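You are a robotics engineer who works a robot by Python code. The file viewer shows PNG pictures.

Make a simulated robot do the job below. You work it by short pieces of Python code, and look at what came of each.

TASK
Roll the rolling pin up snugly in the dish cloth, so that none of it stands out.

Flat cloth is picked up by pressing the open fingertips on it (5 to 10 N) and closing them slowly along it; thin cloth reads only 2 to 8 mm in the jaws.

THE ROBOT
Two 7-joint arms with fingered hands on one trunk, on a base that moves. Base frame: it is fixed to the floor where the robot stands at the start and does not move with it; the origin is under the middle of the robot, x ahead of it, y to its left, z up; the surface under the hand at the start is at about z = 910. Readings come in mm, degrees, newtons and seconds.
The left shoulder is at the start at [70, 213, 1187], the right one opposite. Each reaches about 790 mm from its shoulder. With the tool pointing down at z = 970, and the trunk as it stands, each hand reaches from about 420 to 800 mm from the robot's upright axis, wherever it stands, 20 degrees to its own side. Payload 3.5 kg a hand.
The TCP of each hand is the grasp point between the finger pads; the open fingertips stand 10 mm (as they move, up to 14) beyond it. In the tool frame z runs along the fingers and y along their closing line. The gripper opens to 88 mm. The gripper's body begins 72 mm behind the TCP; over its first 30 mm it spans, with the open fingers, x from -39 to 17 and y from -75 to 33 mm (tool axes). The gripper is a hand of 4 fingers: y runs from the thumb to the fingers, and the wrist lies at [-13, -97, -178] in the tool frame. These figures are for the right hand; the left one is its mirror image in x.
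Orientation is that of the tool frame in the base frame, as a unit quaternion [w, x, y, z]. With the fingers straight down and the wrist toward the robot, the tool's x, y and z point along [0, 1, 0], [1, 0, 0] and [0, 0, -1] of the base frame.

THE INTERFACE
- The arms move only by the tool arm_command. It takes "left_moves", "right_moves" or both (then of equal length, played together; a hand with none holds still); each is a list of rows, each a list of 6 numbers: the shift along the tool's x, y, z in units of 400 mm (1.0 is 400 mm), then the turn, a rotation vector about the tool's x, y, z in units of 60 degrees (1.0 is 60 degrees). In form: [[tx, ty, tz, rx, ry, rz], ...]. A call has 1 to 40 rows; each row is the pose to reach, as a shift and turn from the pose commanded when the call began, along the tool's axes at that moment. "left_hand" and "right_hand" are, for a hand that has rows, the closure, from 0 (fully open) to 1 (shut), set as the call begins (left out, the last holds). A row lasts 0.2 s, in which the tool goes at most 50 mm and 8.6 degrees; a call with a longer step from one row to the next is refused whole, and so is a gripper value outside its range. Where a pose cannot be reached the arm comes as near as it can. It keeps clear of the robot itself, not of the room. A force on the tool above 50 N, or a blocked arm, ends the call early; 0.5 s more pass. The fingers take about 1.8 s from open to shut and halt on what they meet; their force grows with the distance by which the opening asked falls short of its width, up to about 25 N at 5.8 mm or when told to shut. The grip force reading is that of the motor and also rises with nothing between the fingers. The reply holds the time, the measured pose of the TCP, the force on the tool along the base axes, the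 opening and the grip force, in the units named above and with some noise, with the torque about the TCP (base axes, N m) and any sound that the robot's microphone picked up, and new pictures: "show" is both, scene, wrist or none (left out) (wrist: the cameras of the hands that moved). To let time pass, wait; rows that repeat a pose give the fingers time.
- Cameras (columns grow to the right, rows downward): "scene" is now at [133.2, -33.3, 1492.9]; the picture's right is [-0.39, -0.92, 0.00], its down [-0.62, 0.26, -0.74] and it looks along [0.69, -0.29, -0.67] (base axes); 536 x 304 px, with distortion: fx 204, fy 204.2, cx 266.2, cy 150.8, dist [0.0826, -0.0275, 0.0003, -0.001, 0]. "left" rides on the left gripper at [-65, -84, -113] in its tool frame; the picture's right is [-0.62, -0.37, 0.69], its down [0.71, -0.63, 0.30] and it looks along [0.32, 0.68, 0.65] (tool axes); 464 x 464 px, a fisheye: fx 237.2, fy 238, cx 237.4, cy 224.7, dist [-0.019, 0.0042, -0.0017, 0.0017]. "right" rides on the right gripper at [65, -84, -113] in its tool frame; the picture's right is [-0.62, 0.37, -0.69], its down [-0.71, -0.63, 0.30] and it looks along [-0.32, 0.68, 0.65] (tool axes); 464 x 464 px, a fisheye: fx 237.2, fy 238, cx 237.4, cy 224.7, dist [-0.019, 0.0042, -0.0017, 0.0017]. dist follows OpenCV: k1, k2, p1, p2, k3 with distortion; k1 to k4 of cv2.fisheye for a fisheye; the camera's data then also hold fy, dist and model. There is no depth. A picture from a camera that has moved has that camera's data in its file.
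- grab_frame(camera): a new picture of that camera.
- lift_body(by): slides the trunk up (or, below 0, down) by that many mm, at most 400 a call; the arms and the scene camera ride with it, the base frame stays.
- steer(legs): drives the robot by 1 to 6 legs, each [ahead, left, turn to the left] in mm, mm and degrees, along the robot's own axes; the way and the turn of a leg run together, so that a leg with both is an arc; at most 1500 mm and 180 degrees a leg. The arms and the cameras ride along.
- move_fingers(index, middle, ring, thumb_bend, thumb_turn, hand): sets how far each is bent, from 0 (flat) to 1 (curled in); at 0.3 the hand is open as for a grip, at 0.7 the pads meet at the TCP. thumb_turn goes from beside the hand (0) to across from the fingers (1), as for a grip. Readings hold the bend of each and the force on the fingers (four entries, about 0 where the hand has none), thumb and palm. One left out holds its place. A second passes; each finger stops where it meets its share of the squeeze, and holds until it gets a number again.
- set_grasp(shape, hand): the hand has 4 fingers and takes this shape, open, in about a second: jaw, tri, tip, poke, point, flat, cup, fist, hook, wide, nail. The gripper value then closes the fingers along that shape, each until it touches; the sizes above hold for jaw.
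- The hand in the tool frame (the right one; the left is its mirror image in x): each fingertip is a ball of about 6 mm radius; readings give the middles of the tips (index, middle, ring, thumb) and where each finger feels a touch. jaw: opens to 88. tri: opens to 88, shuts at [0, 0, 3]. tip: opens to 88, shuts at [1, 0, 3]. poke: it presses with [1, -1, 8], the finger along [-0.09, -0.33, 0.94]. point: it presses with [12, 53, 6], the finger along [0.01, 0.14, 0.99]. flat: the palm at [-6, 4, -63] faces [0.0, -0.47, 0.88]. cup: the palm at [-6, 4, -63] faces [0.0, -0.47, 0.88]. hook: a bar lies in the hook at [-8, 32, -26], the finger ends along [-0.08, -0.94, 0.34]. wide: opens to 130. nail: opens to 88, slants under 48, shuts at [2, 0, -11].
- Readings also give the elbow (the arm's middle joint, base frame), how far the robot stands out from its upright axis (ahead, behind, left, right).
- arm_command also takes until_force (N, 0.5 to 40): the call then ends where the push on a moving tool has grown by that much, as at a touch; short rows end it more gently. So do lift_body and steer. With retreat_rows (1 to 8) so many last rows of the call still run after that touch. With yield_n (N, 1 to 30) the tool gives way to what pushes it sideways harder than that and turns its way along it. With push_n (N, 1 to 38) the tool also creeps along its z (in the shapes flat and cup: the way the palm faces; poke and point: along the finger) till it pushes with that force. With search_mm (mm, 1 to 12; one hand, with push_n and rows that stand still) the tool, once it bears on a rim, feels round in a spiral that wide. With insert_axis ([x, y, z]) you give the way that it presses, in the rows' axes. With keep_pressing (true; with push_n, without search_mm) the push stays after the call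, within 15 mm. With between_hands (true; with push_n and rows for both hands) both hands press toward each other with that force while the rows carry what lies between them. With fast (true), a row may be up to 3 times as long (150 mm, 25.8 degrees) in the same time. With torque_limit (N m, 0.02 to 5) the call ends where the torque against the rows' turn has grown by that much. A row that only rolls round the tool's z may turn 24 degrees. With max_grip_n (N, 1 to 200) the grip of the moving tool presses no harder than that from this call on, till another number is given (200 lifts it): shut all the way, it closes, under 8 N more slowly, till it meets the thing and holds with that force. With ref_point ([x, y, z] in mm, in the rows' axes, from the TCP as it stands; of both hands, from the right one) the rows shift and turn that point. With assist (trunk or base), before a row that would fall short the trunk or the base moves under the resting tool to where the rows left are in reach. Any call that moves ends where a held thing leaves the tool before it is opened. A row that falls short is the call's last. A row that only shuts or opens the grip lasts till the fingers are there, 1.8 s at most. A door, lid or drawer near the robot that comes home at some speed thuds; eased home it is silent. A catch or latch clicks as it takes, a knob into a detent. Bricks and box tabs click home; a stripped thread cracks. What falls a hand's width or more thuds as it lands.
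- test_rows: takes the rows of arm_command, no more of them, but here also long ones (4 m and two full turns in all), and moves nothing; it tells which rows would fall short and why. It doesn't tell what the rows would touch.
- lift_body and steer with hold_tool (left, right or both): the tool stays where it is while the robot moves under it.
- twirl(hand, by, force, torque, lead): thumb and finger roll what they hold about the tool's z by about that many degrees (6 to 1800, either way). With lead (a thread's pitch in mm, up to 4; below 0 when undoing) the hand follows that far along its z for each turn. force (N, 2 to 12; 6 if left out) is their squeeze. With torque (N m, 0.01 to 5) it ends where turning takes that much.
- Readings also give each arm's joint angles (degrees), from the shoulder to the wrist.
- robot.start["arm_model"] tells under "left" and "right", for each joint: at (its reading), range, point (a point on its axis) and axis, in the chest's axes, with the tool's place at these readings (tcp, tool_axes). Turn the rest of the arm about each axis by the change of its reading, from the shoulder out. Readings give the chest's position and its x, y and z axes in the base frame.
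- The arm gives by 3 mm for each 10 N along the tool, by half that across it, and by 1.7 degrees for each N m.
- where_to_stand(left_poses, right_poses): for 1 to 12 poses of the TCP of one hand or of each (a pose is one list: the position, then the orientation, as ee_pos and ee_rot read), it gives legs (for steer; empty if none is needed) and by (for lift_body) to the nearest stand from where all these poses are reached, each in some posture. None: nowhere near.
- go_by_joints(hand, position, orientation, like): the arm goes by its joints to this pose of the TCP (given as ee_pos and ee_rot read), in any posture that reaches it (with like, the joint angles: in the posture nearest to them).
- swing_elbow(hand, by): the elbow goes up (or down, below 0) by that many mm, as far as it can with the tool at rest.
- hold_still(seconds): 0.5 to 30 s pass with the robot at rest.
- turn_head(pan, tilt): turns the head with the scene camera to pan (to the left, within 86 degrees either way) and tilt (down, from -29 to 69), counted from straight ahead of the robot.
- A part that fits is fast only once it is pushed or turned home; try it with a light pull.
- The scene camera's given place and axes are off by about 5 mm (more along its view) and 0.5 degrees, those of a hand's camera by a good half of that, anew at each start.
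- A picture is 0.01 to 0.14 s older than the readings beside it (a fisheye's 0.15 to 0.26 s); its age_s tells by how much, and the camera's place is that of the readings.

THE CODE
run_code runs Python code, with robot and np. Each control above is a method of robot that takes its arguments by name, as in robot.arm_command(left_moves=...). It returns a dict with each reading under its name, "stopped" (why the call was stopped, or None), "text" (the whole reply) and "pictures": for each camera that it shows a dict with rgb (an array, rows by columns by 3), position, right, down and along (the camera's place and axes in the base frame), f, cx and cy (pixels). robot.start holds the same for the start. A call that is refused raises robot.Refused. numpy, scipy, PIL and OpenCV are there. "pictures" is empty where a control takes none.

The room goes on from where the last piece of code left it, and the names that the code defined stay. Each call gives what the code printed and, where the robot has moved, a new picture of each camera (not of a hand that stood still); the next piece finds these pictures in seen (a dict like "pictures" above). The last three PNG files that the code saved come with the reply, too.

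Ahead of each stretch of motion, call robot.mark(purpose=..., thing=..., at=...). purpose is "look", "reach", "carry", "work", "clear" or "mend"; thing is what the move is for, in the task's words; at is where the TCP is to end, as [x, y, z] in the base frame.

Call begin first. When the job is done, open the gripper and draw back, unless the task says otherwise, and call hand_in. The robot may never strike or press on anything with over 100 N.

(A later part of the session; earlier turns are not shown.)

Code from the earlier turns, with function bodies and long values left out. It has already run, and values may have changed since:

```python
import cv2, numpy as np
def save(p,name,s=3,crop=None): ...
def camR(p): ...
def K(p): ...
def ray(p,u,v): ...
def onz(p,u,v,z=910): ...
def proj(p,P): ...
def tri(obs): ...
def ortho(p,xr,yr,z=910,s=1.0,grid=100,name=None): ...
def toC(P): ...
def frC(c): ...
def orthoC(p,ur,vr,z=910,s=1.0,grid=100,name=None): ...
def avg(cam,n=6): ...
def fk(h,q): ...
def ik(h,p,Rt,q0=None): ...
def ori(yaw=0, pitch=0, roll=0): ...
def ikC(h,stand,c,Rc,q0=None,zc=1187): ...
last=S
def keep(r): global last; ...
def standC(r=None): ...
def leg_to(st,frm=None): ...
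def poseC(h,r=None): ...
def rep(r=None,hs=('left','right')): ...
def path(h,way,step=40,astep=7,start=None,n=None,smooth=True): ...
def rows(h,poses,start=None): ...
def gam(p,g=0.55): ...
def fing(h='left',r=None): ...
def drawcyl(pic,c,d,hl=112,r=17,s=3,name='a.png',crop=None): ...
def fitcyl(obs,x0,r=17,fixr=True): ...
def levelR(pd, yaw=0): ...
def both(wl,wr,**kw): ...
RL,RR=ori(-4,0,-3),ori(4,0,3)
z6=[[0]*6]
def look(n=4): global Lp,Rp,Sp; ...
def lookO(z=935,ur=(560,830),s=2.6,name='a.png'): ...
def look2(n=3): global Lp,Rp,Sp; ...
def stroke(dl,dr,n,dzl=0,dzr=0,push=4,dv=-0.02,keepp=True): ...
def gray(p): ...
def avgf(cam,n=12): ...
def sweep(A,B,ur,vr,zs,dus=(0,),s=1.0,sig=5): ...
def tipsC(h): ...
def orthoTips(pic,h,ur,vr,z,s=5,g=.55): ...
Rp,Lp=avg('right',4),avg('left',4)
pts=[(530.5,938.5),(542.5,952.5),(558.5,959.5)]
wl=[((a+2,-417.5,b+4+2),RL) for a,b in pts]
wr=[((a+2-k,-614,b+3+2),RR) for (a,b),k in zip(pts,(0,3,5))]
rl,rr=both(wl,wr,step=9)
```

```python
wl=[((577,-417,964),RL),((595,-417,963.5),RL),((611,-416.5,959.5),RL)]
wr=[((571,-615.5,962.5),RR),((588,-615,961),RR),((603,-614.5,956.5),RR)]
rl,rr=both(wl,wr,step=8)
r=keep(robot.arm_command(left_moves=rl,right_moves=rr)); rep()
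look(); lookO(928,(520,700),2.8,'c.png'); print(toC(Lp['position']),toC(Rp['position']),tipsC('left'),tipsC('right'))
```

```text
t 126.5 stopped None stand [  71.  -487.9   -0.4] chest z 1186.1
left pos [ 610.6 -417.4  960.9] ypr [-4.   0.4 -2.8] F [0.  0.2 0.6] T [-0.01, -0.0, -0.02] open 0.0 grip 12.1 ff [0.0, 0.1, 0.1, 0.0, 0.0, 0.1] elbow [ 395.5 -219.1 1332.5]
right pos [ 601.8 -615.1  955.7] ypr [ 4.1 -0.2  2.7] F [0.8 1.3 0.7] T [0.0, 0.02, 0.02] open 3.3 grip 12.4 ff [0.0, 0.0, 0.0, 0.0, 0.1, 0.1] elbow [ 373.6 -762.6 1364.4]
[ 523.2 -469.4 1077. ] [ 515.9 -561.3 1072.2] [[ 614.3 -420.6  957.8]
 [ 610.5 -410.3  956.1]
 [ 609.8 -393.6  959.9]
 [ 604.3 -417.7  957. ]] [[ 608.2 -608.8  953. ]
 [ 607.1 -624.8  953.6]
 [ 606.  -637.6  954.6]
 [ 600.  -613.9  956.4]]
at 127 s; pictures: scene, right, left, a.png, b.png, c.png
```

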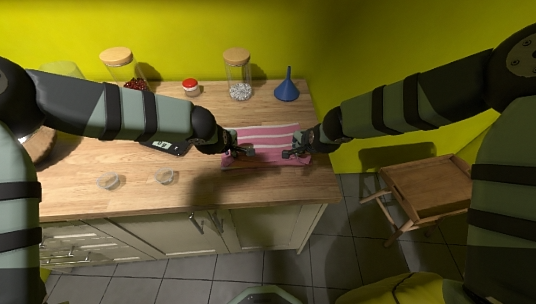

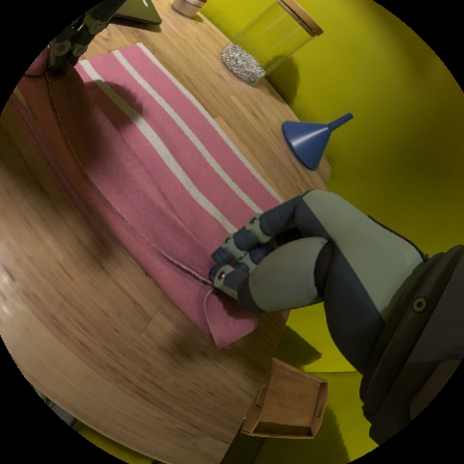

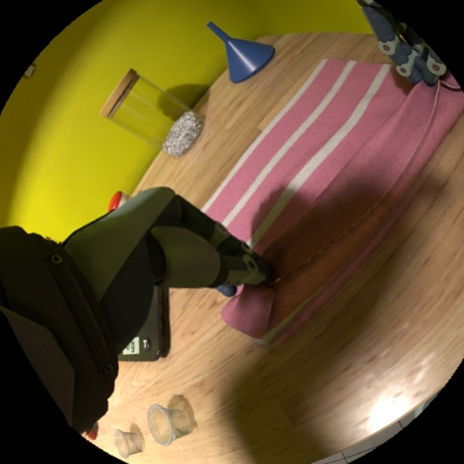

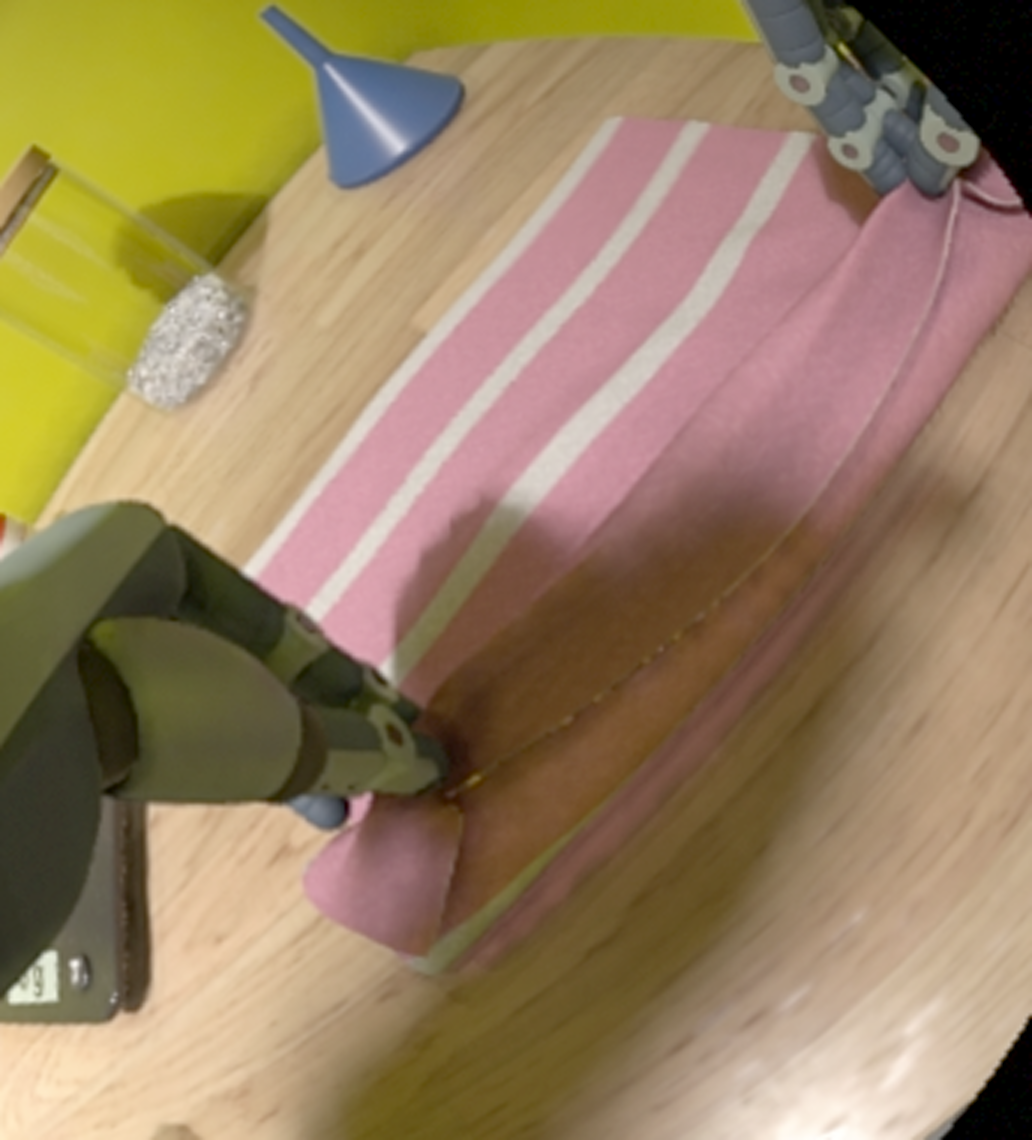

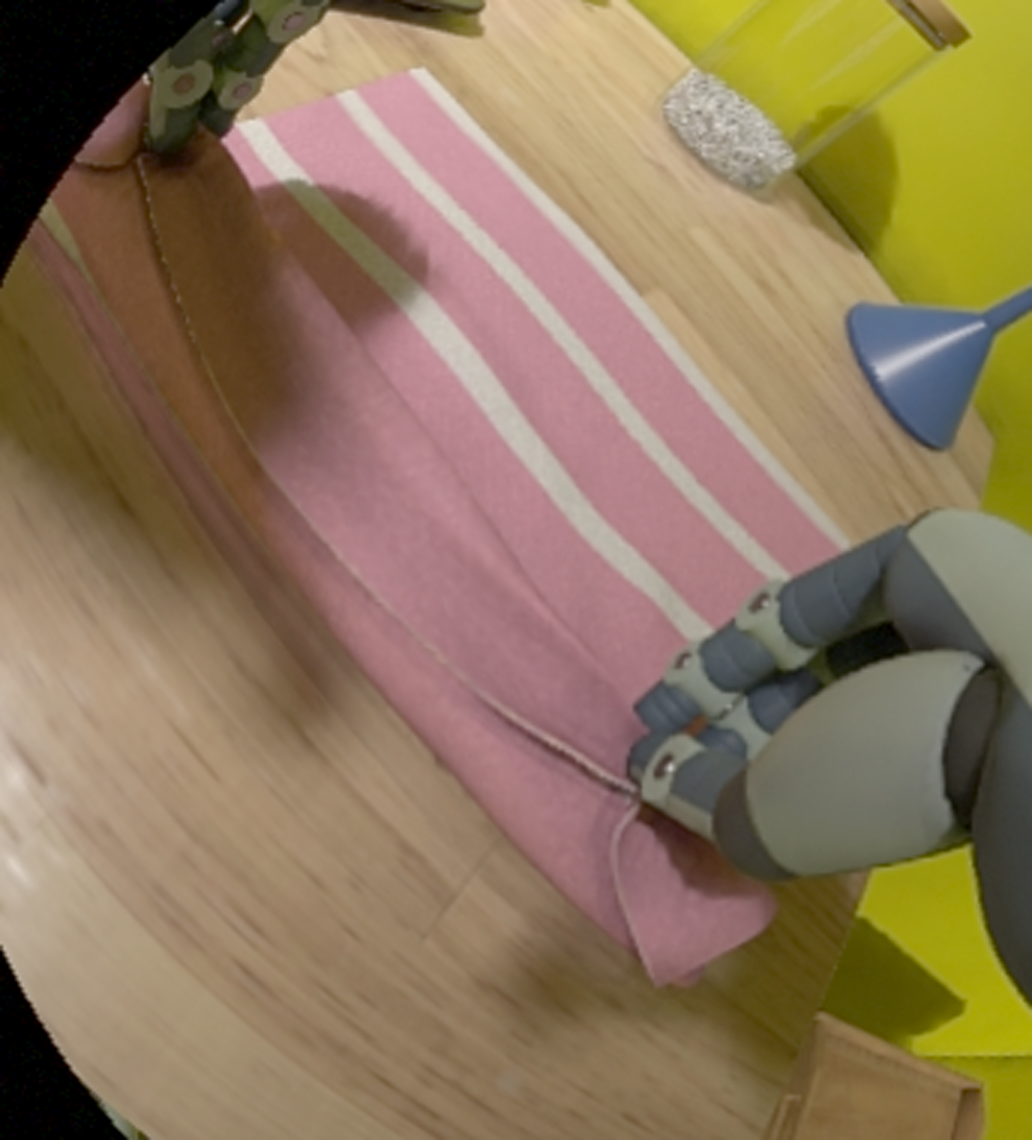

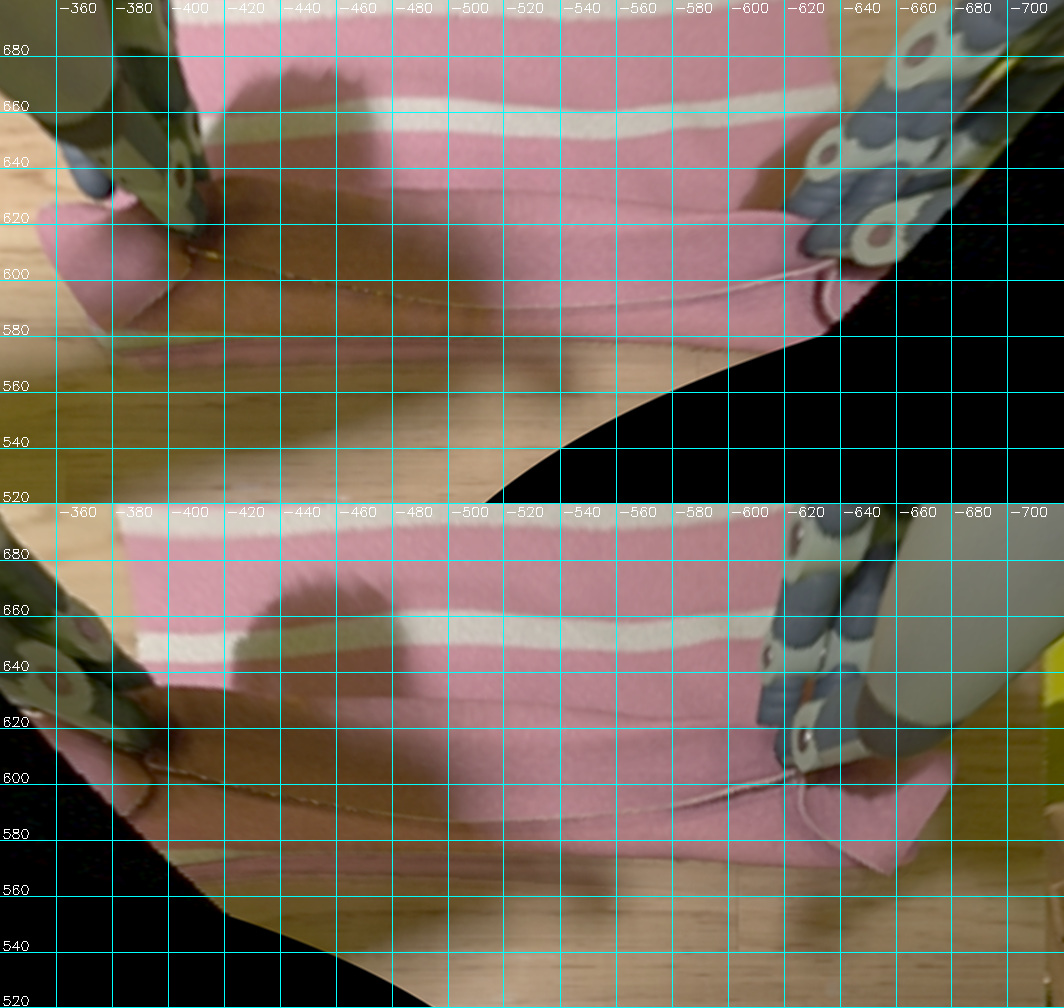

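```python
pl,_=poseC('left'); pr,_=poseC('right')
dd=[(4,0),(13,-1),(24,-3),(34,-6),(43,-6),(48,4),(48,20),(44,36)]
rl=rows('left',[(pl+[a,-0.5,b],RL) for a,b in dd]); rr=rows('right',[(pr+[a*1.05,0.5,b+(3 if i>1 else 0)],RR) for i,(a,b) in enumerate(dd)])
robot.mark(purpose='work',thing='dish cloth',at=frC(pl+[44,0,36]).tolist())
r=keep(robot.arm_command(left_moves=rl,right_moves=rr,left_hand=0.62,right_hand=0.62)); rep()
look(); lookO(915,(540,720),2.8,'c.png'); print(toC(Lp['position']),toC(Rp['position']))
```

```text
t 128.9 stopped None stand [  71.  -487.9   -0.4] chest z 1185.8
left pos [ 654.3 -417.8  997.1] ypr [-4.1 -0.2 -3.3] F [-0.5 -0.5  0.3] T [0.01, 0.0, 0.01] open 34.2 grip 0.1 ff [0.0, 0.0, 0.0, 0.1, 0.0, 0.1] elbow [ 396.  -222.8 1336.6]
right pos [ 647.6 -614.   993.3] ypr [ 4.1 -0.1  3.2] F [-0.7 -0.3  0. ] T [0.02, -0.0, 0.04] open 34.6 grip 0.3 ff [0.0, 0.0, 0.0, 0.1, 0.1, 0.1] elbow [ 366.2 -756.  1372.2]
[ 566.6 -467.5 1113.8] [ 562.3 -560.8 1110.4]
at 129 s; pictures: scene, right, left, a.png, b.png, c.png
```

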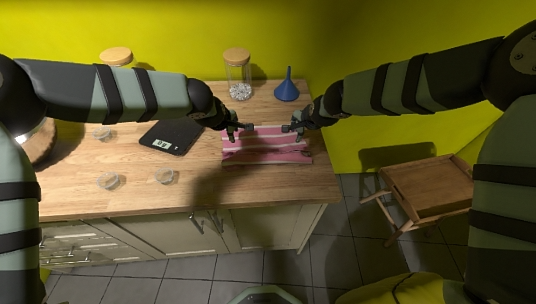

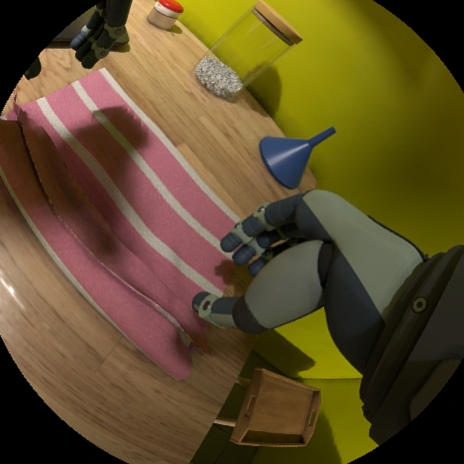

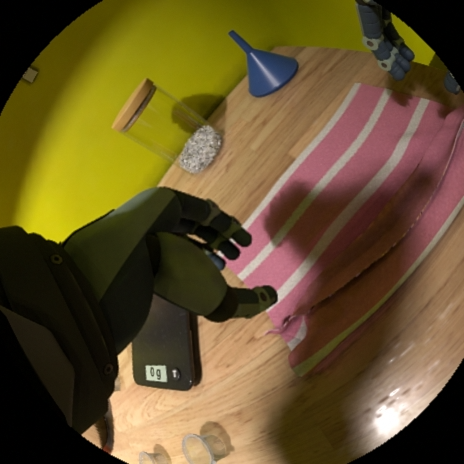

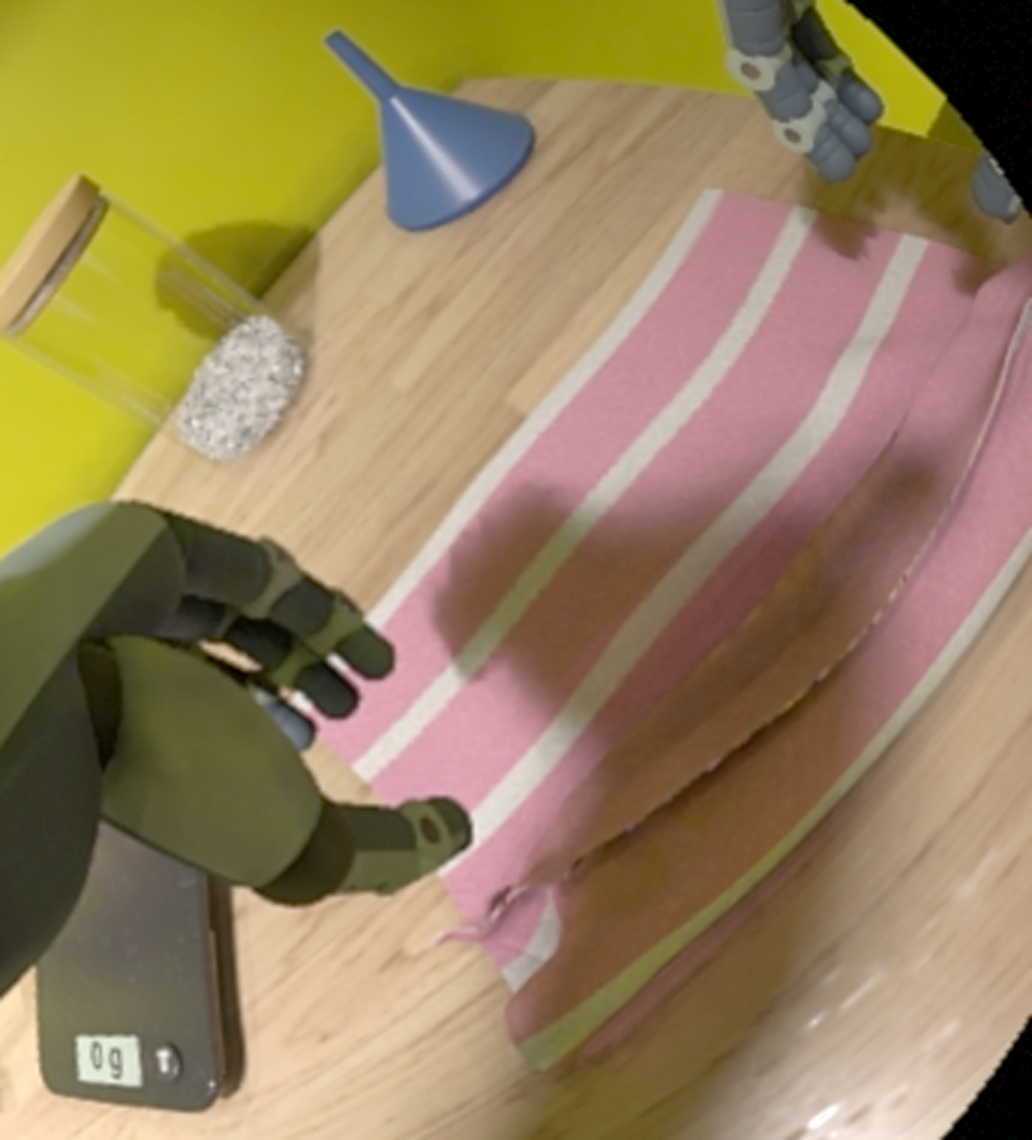

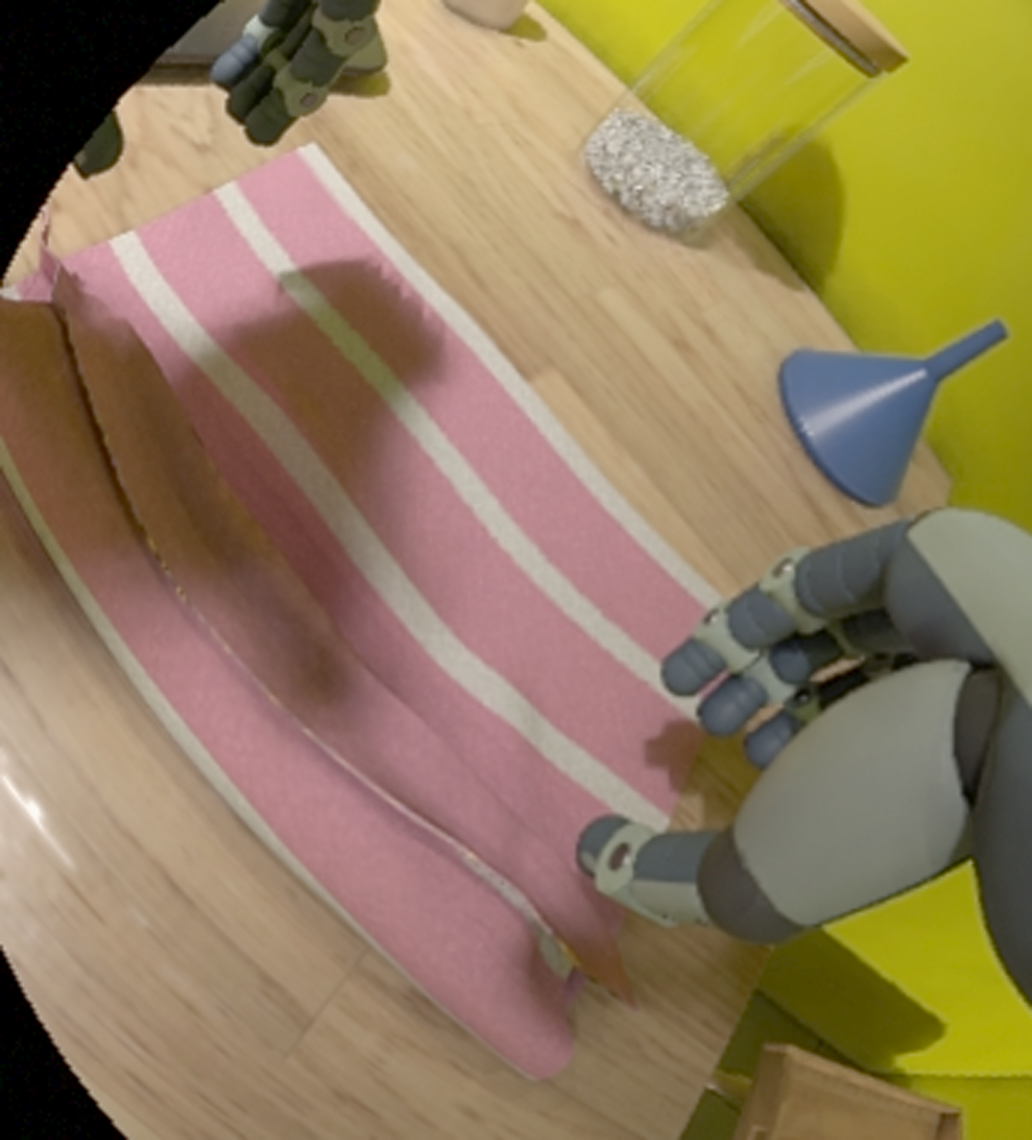

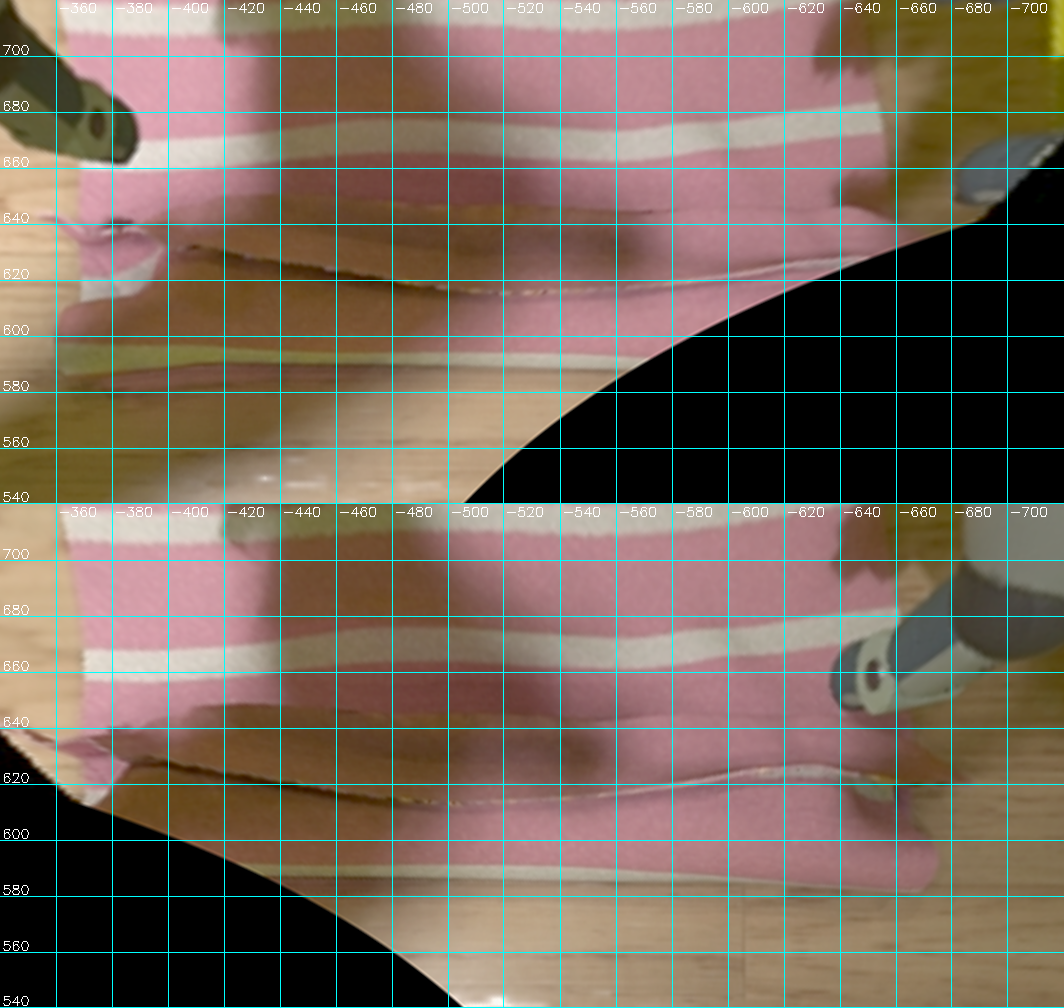

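```python
Sp=avg('scene',24); Lp,Rp=avg('left',10),avg('right',10)
def sharp(im,s=1.2,k=1.2):
    f=im.astype(np.float32); return np.clip(f+k*(f-cv2.GaussianBlur(f,(0,0),s)),0,255).astype(np.uint8)
q=gam(Sp,.6); q['rgb']=sharp(q['rgb'])
orthoC(q,(560,700),(-700,-340),z=915,s=4,grid=20,name='a.png')
q=gam(Lp,.55); save(sharp(q['rgb']),'b.png',9,(250,270,380,390))
q=gam(Rp,.55); save(sharp(q['rgb']),'c.png',9,(110,260,240,390))
print(toC(Sp['position']))
```

```text
[ 206.6 -489.4 1477.8]
at 129 s; pictures: a.png, b.png, c.png
```

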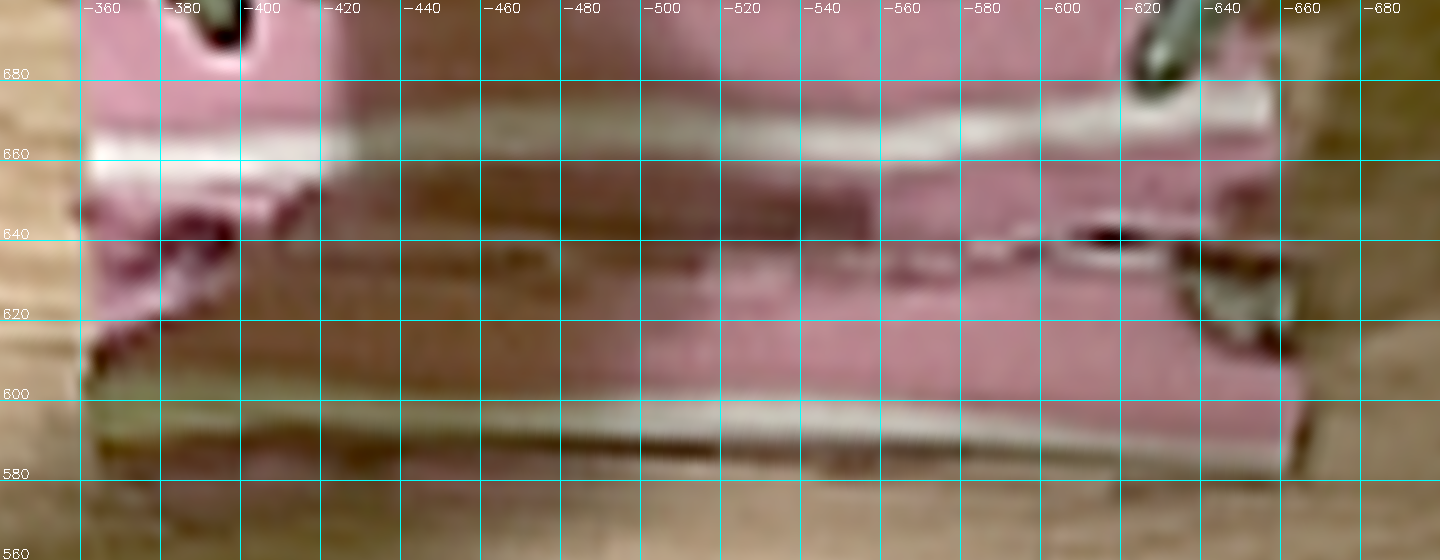

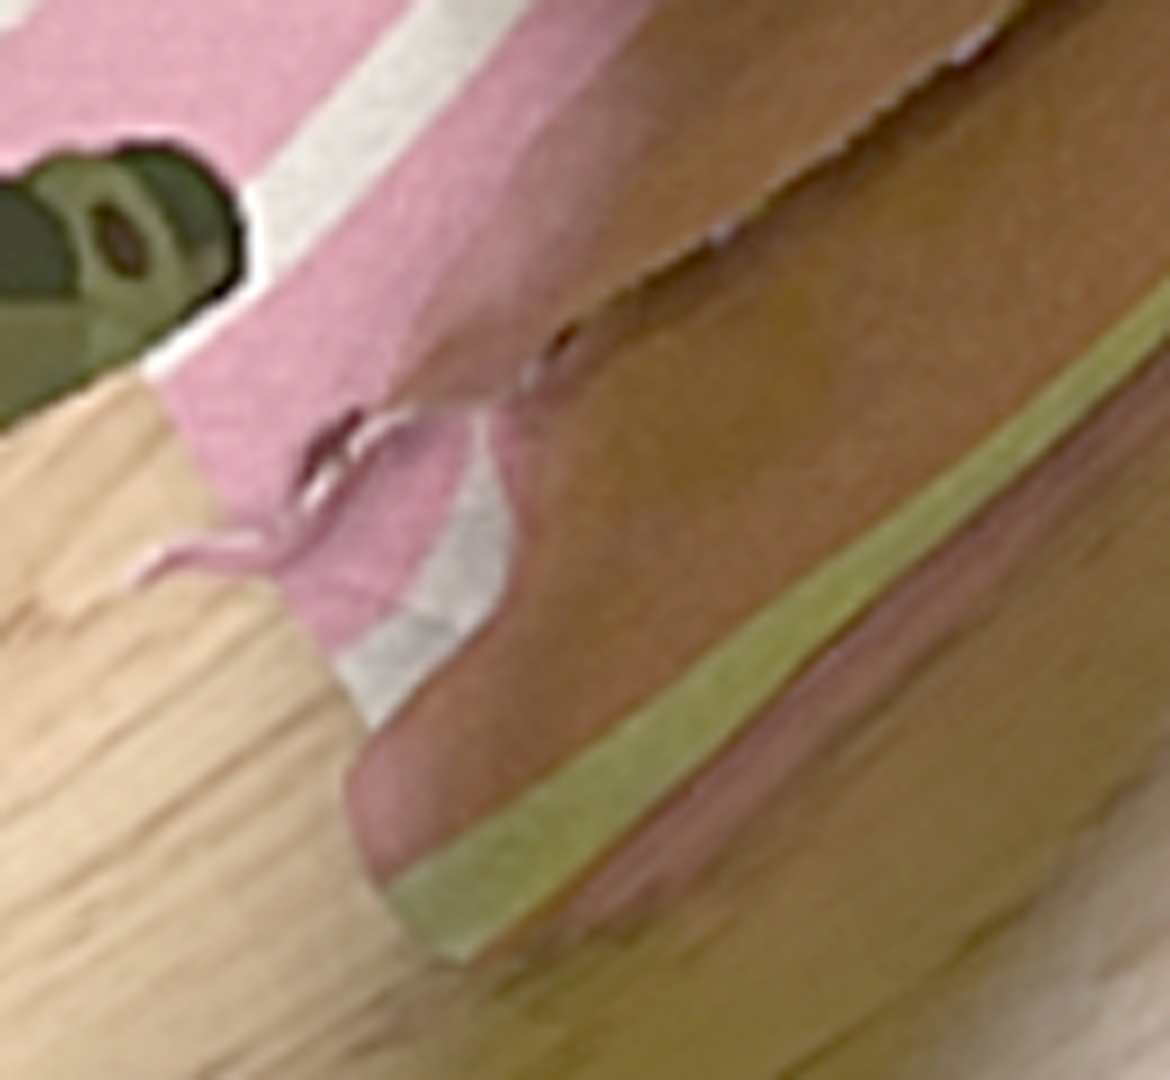

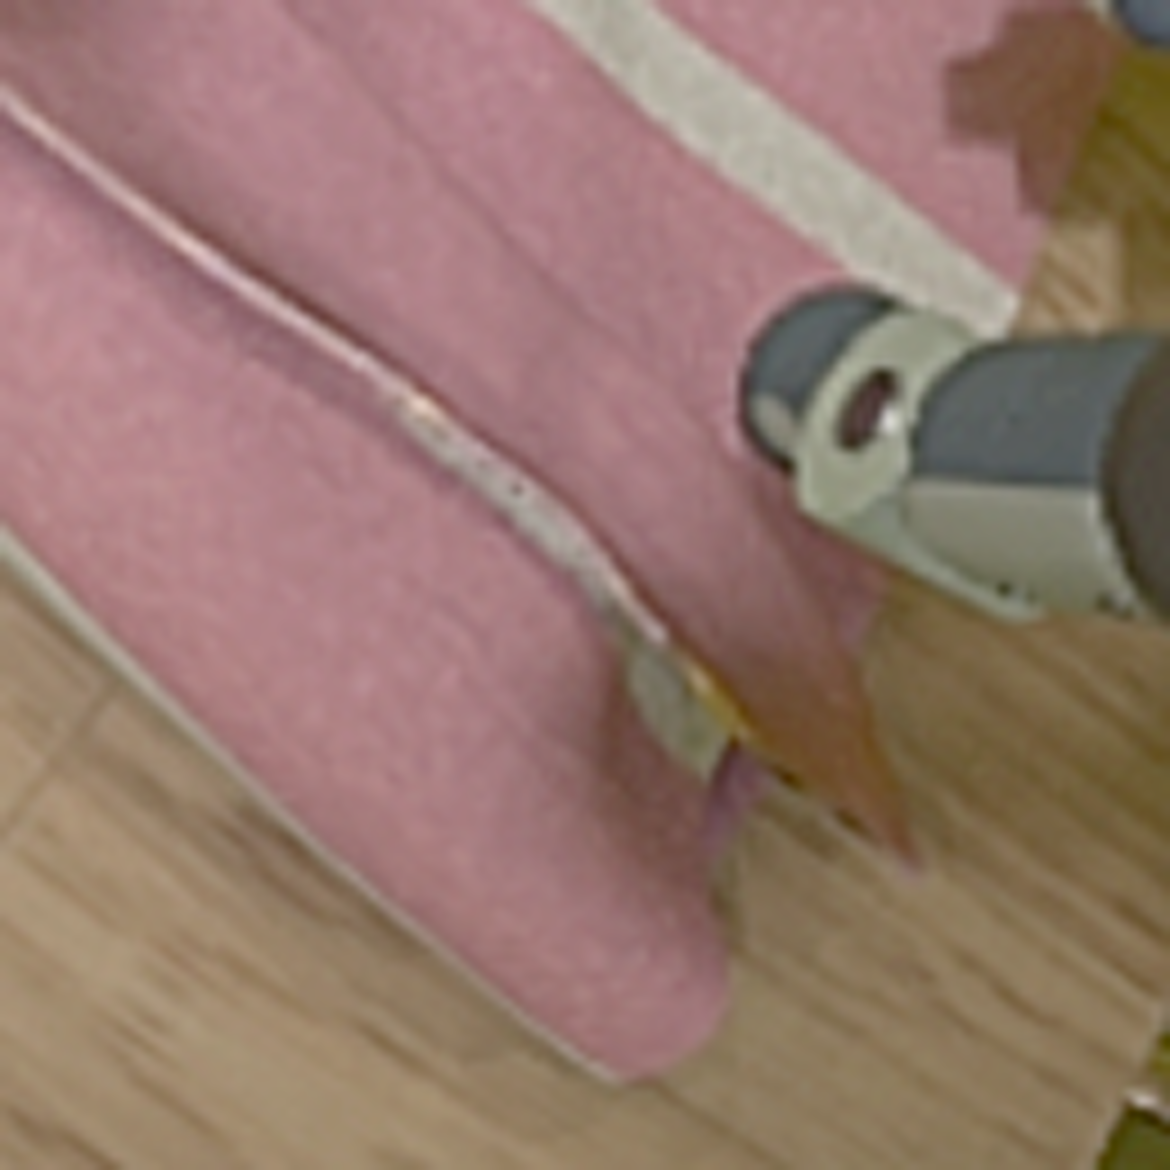

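```python
BL,BR=ori(-11,0,-4),ori(11,0,4)
thl=np.array(last['left_fingertips'][3]); thr=np.array(last['right_fingertips'][3])
rel=[(-14,44),(-13,27),(0,25),(8,23.7),(16,19.5),(23,13),(30,5),(39,-2),(51,-5),(58,6),(58,28)]
wl=[(np.array([606+a,-448,929+b])-BL@thl,BL) for a,b in rel]
wr=[(np.array([602+a,-590,929+b])-BR@thr,BR) for a,b in rel]
rl,rr=both(wl[:2],wr[:2],step=18,astep=4)
robot.mark(purpose='work',thing='dish cloth',at=frC(wl[-1][0]).tolist())
print(robot.test_rows(left_moves=rl,right_moves=rr)['text'])
r=keep(robot.arm_command(left_moves=rl,right_moves=rr)); rep(); print(tipsC('left')[3],tipsC('right')[3])
Rp,Lp=avg('right',3),avg('left',3)
save(gam(Lp,.6),'a.png',3,(120,20,464,400)); save(gam(Rp,.6),'b.png',3,(0,20,344,400))
```

```text
every row is in reach
left fingertips at the last pose, as now bent (base frame): [[430.0, -659.0, 953.0], [438.0, -648.0, 952.0], [445.0, -635.0, 954.0], [394.0, -631.0, 954.0]]
right fingertips at the last pose, as now bent (base frame): [[385.0, -765.0, 956.0], [384.0, -779.0, 955.0], [381.0, -793.0, 957.0], [339.0, -762.0, 957.0]]
t 130.8 stopped None stand [  71.  -487.9   -0.4] chest z 1185.6
left pos [ 617.  -452.7  957.3] ypr [-10.8   0.1  -4.1] F [ 0.4 -0.9  0.3] T [0.01, -0.02, -0.05] open 34.2 grip 0.0 ff [0.0, 0.1, 0.0, 0.0, 0.0, 0.1] elbow [ 404.5 -230.6 1321.4]
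right pos [ 613.7 -585.2  959.2] ypr [10.8 -0.   4.1] F [-0.6 -0.7 -0.4] T [-0.02, 0.0, 0.01] open 34.6 grip 0.1 ff [0.1, 0.0, 0.0, 0.0, 0.0, 0.0] elbow [ 381.1 -757.4 1358.7]
[ 593.8 -448.6  956.2] [ 589.8 -589.8  957.4]
at 131 s; pictures: scene, right, left, a.png, b.png
```

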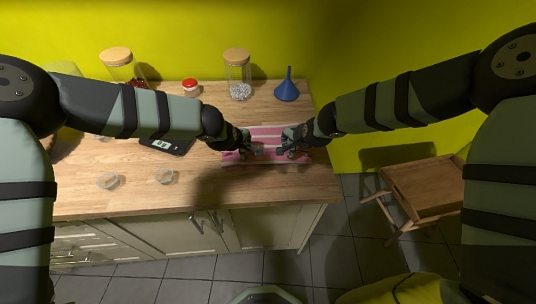

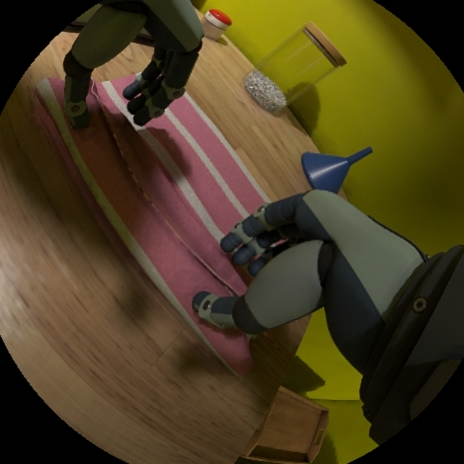

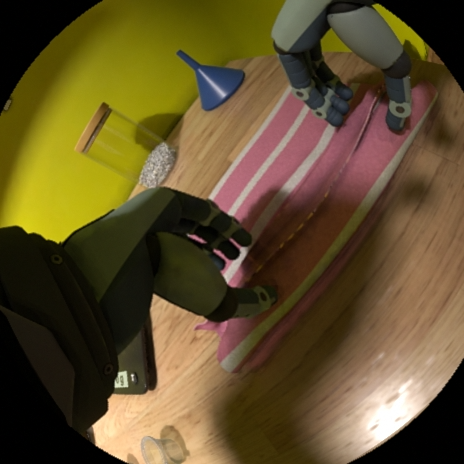

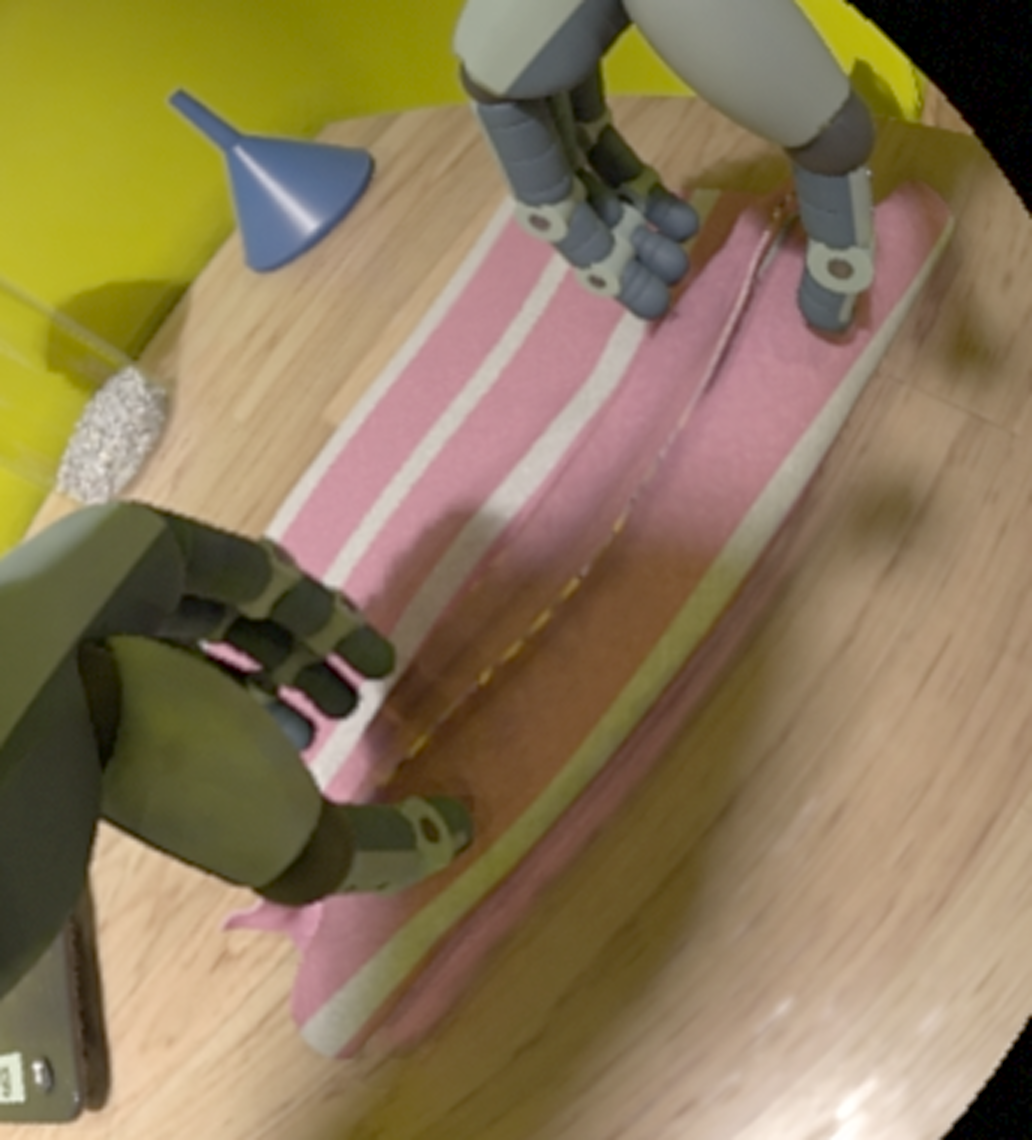

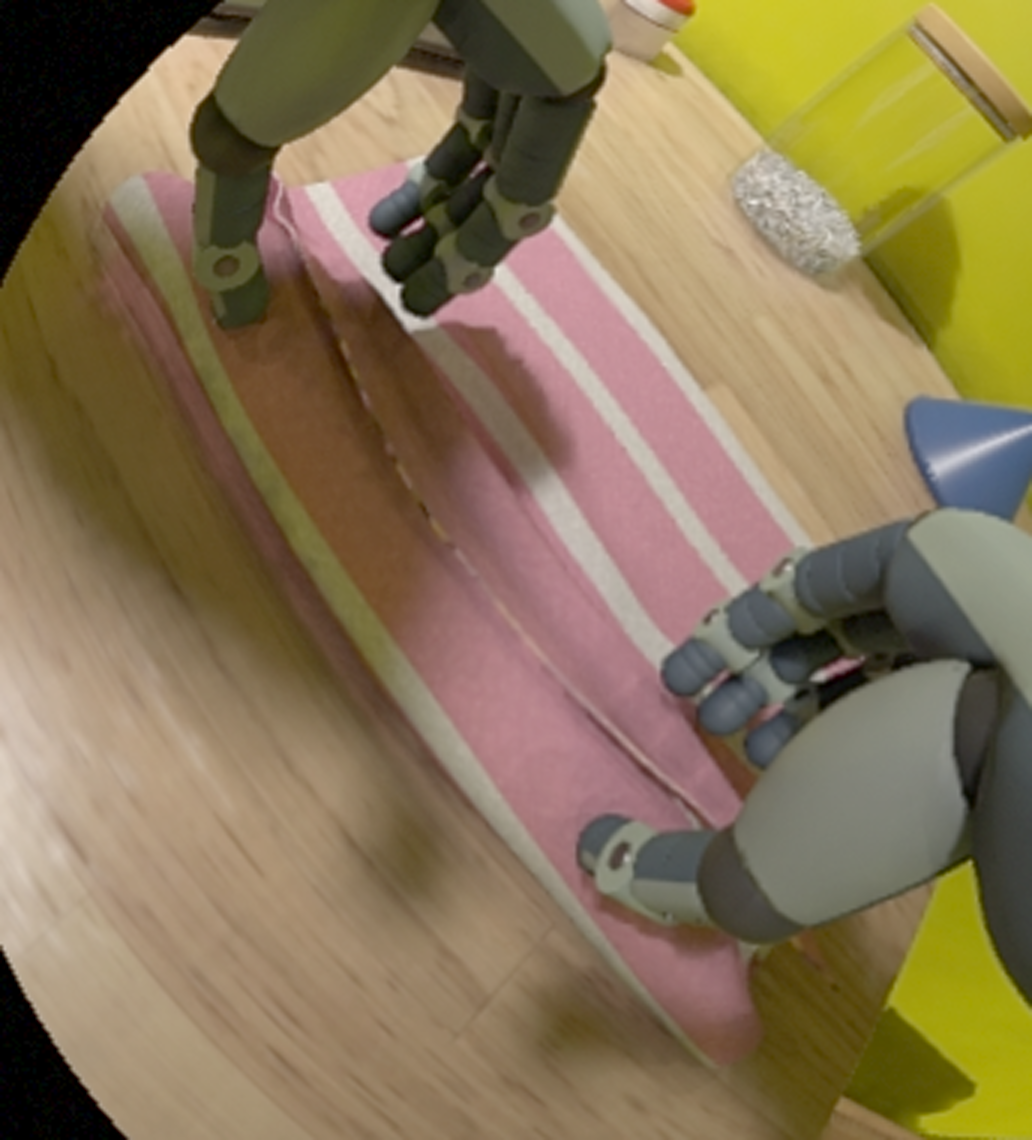

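```python
rl,rr=both(wl[2:],wr[2:],step=9,astep=4)
r=keep(robot.arm_command(left_moves=rl,right_moves=rr)); rep(); print(tipsC('left')[3],tipsC('right')[3])
look(); lookO(915,(560,740),2.8,'c.png'); print(toC(Lp['position']),toC(Rp['position']))
```

```text
t 132.6 stopped stopped in row 8 (right hand): the force on the tool passed its limit at 60 N (the readings are from after the stop); the commanded pose is now the measured one stand [  71.  -488.    -0.4] chest z 1186.1
left pos [ 652.1 -452.6  950.2] ypr [-11.2  -0.3  -3.8] F [-0.3  0.2 -0.7] T [0.03, 0.03, 0.04] open 33.4 grip 0.0 ff [0.1, 0.0, 0.0, 0.1, 0.0, 0.0] elbow [ 411.  -239.6 1306. ]
right pos [ 648.6 -584.2  952.2] ypr [10.8 -0.4  4. ] F [-0.2 -0.7  0.5] T [-0.03, -0.06, 0.02] open 34.6 grip 0.0 ff [0.0, 0.1, 0.0, 0.0, 0.1, 0.0] elbow [ 391.8 -746.1 1340.6]
[ 628.3 -449.   947.4] [ 624.6 -588.8  949.1]
[ 557.7 -490.4 1068.4] [ 556.1 -543.6 1070. ]
at 133 s; hardest force stop 60 N; pictures: scene, right, left, a.png, b.png, c.png
```

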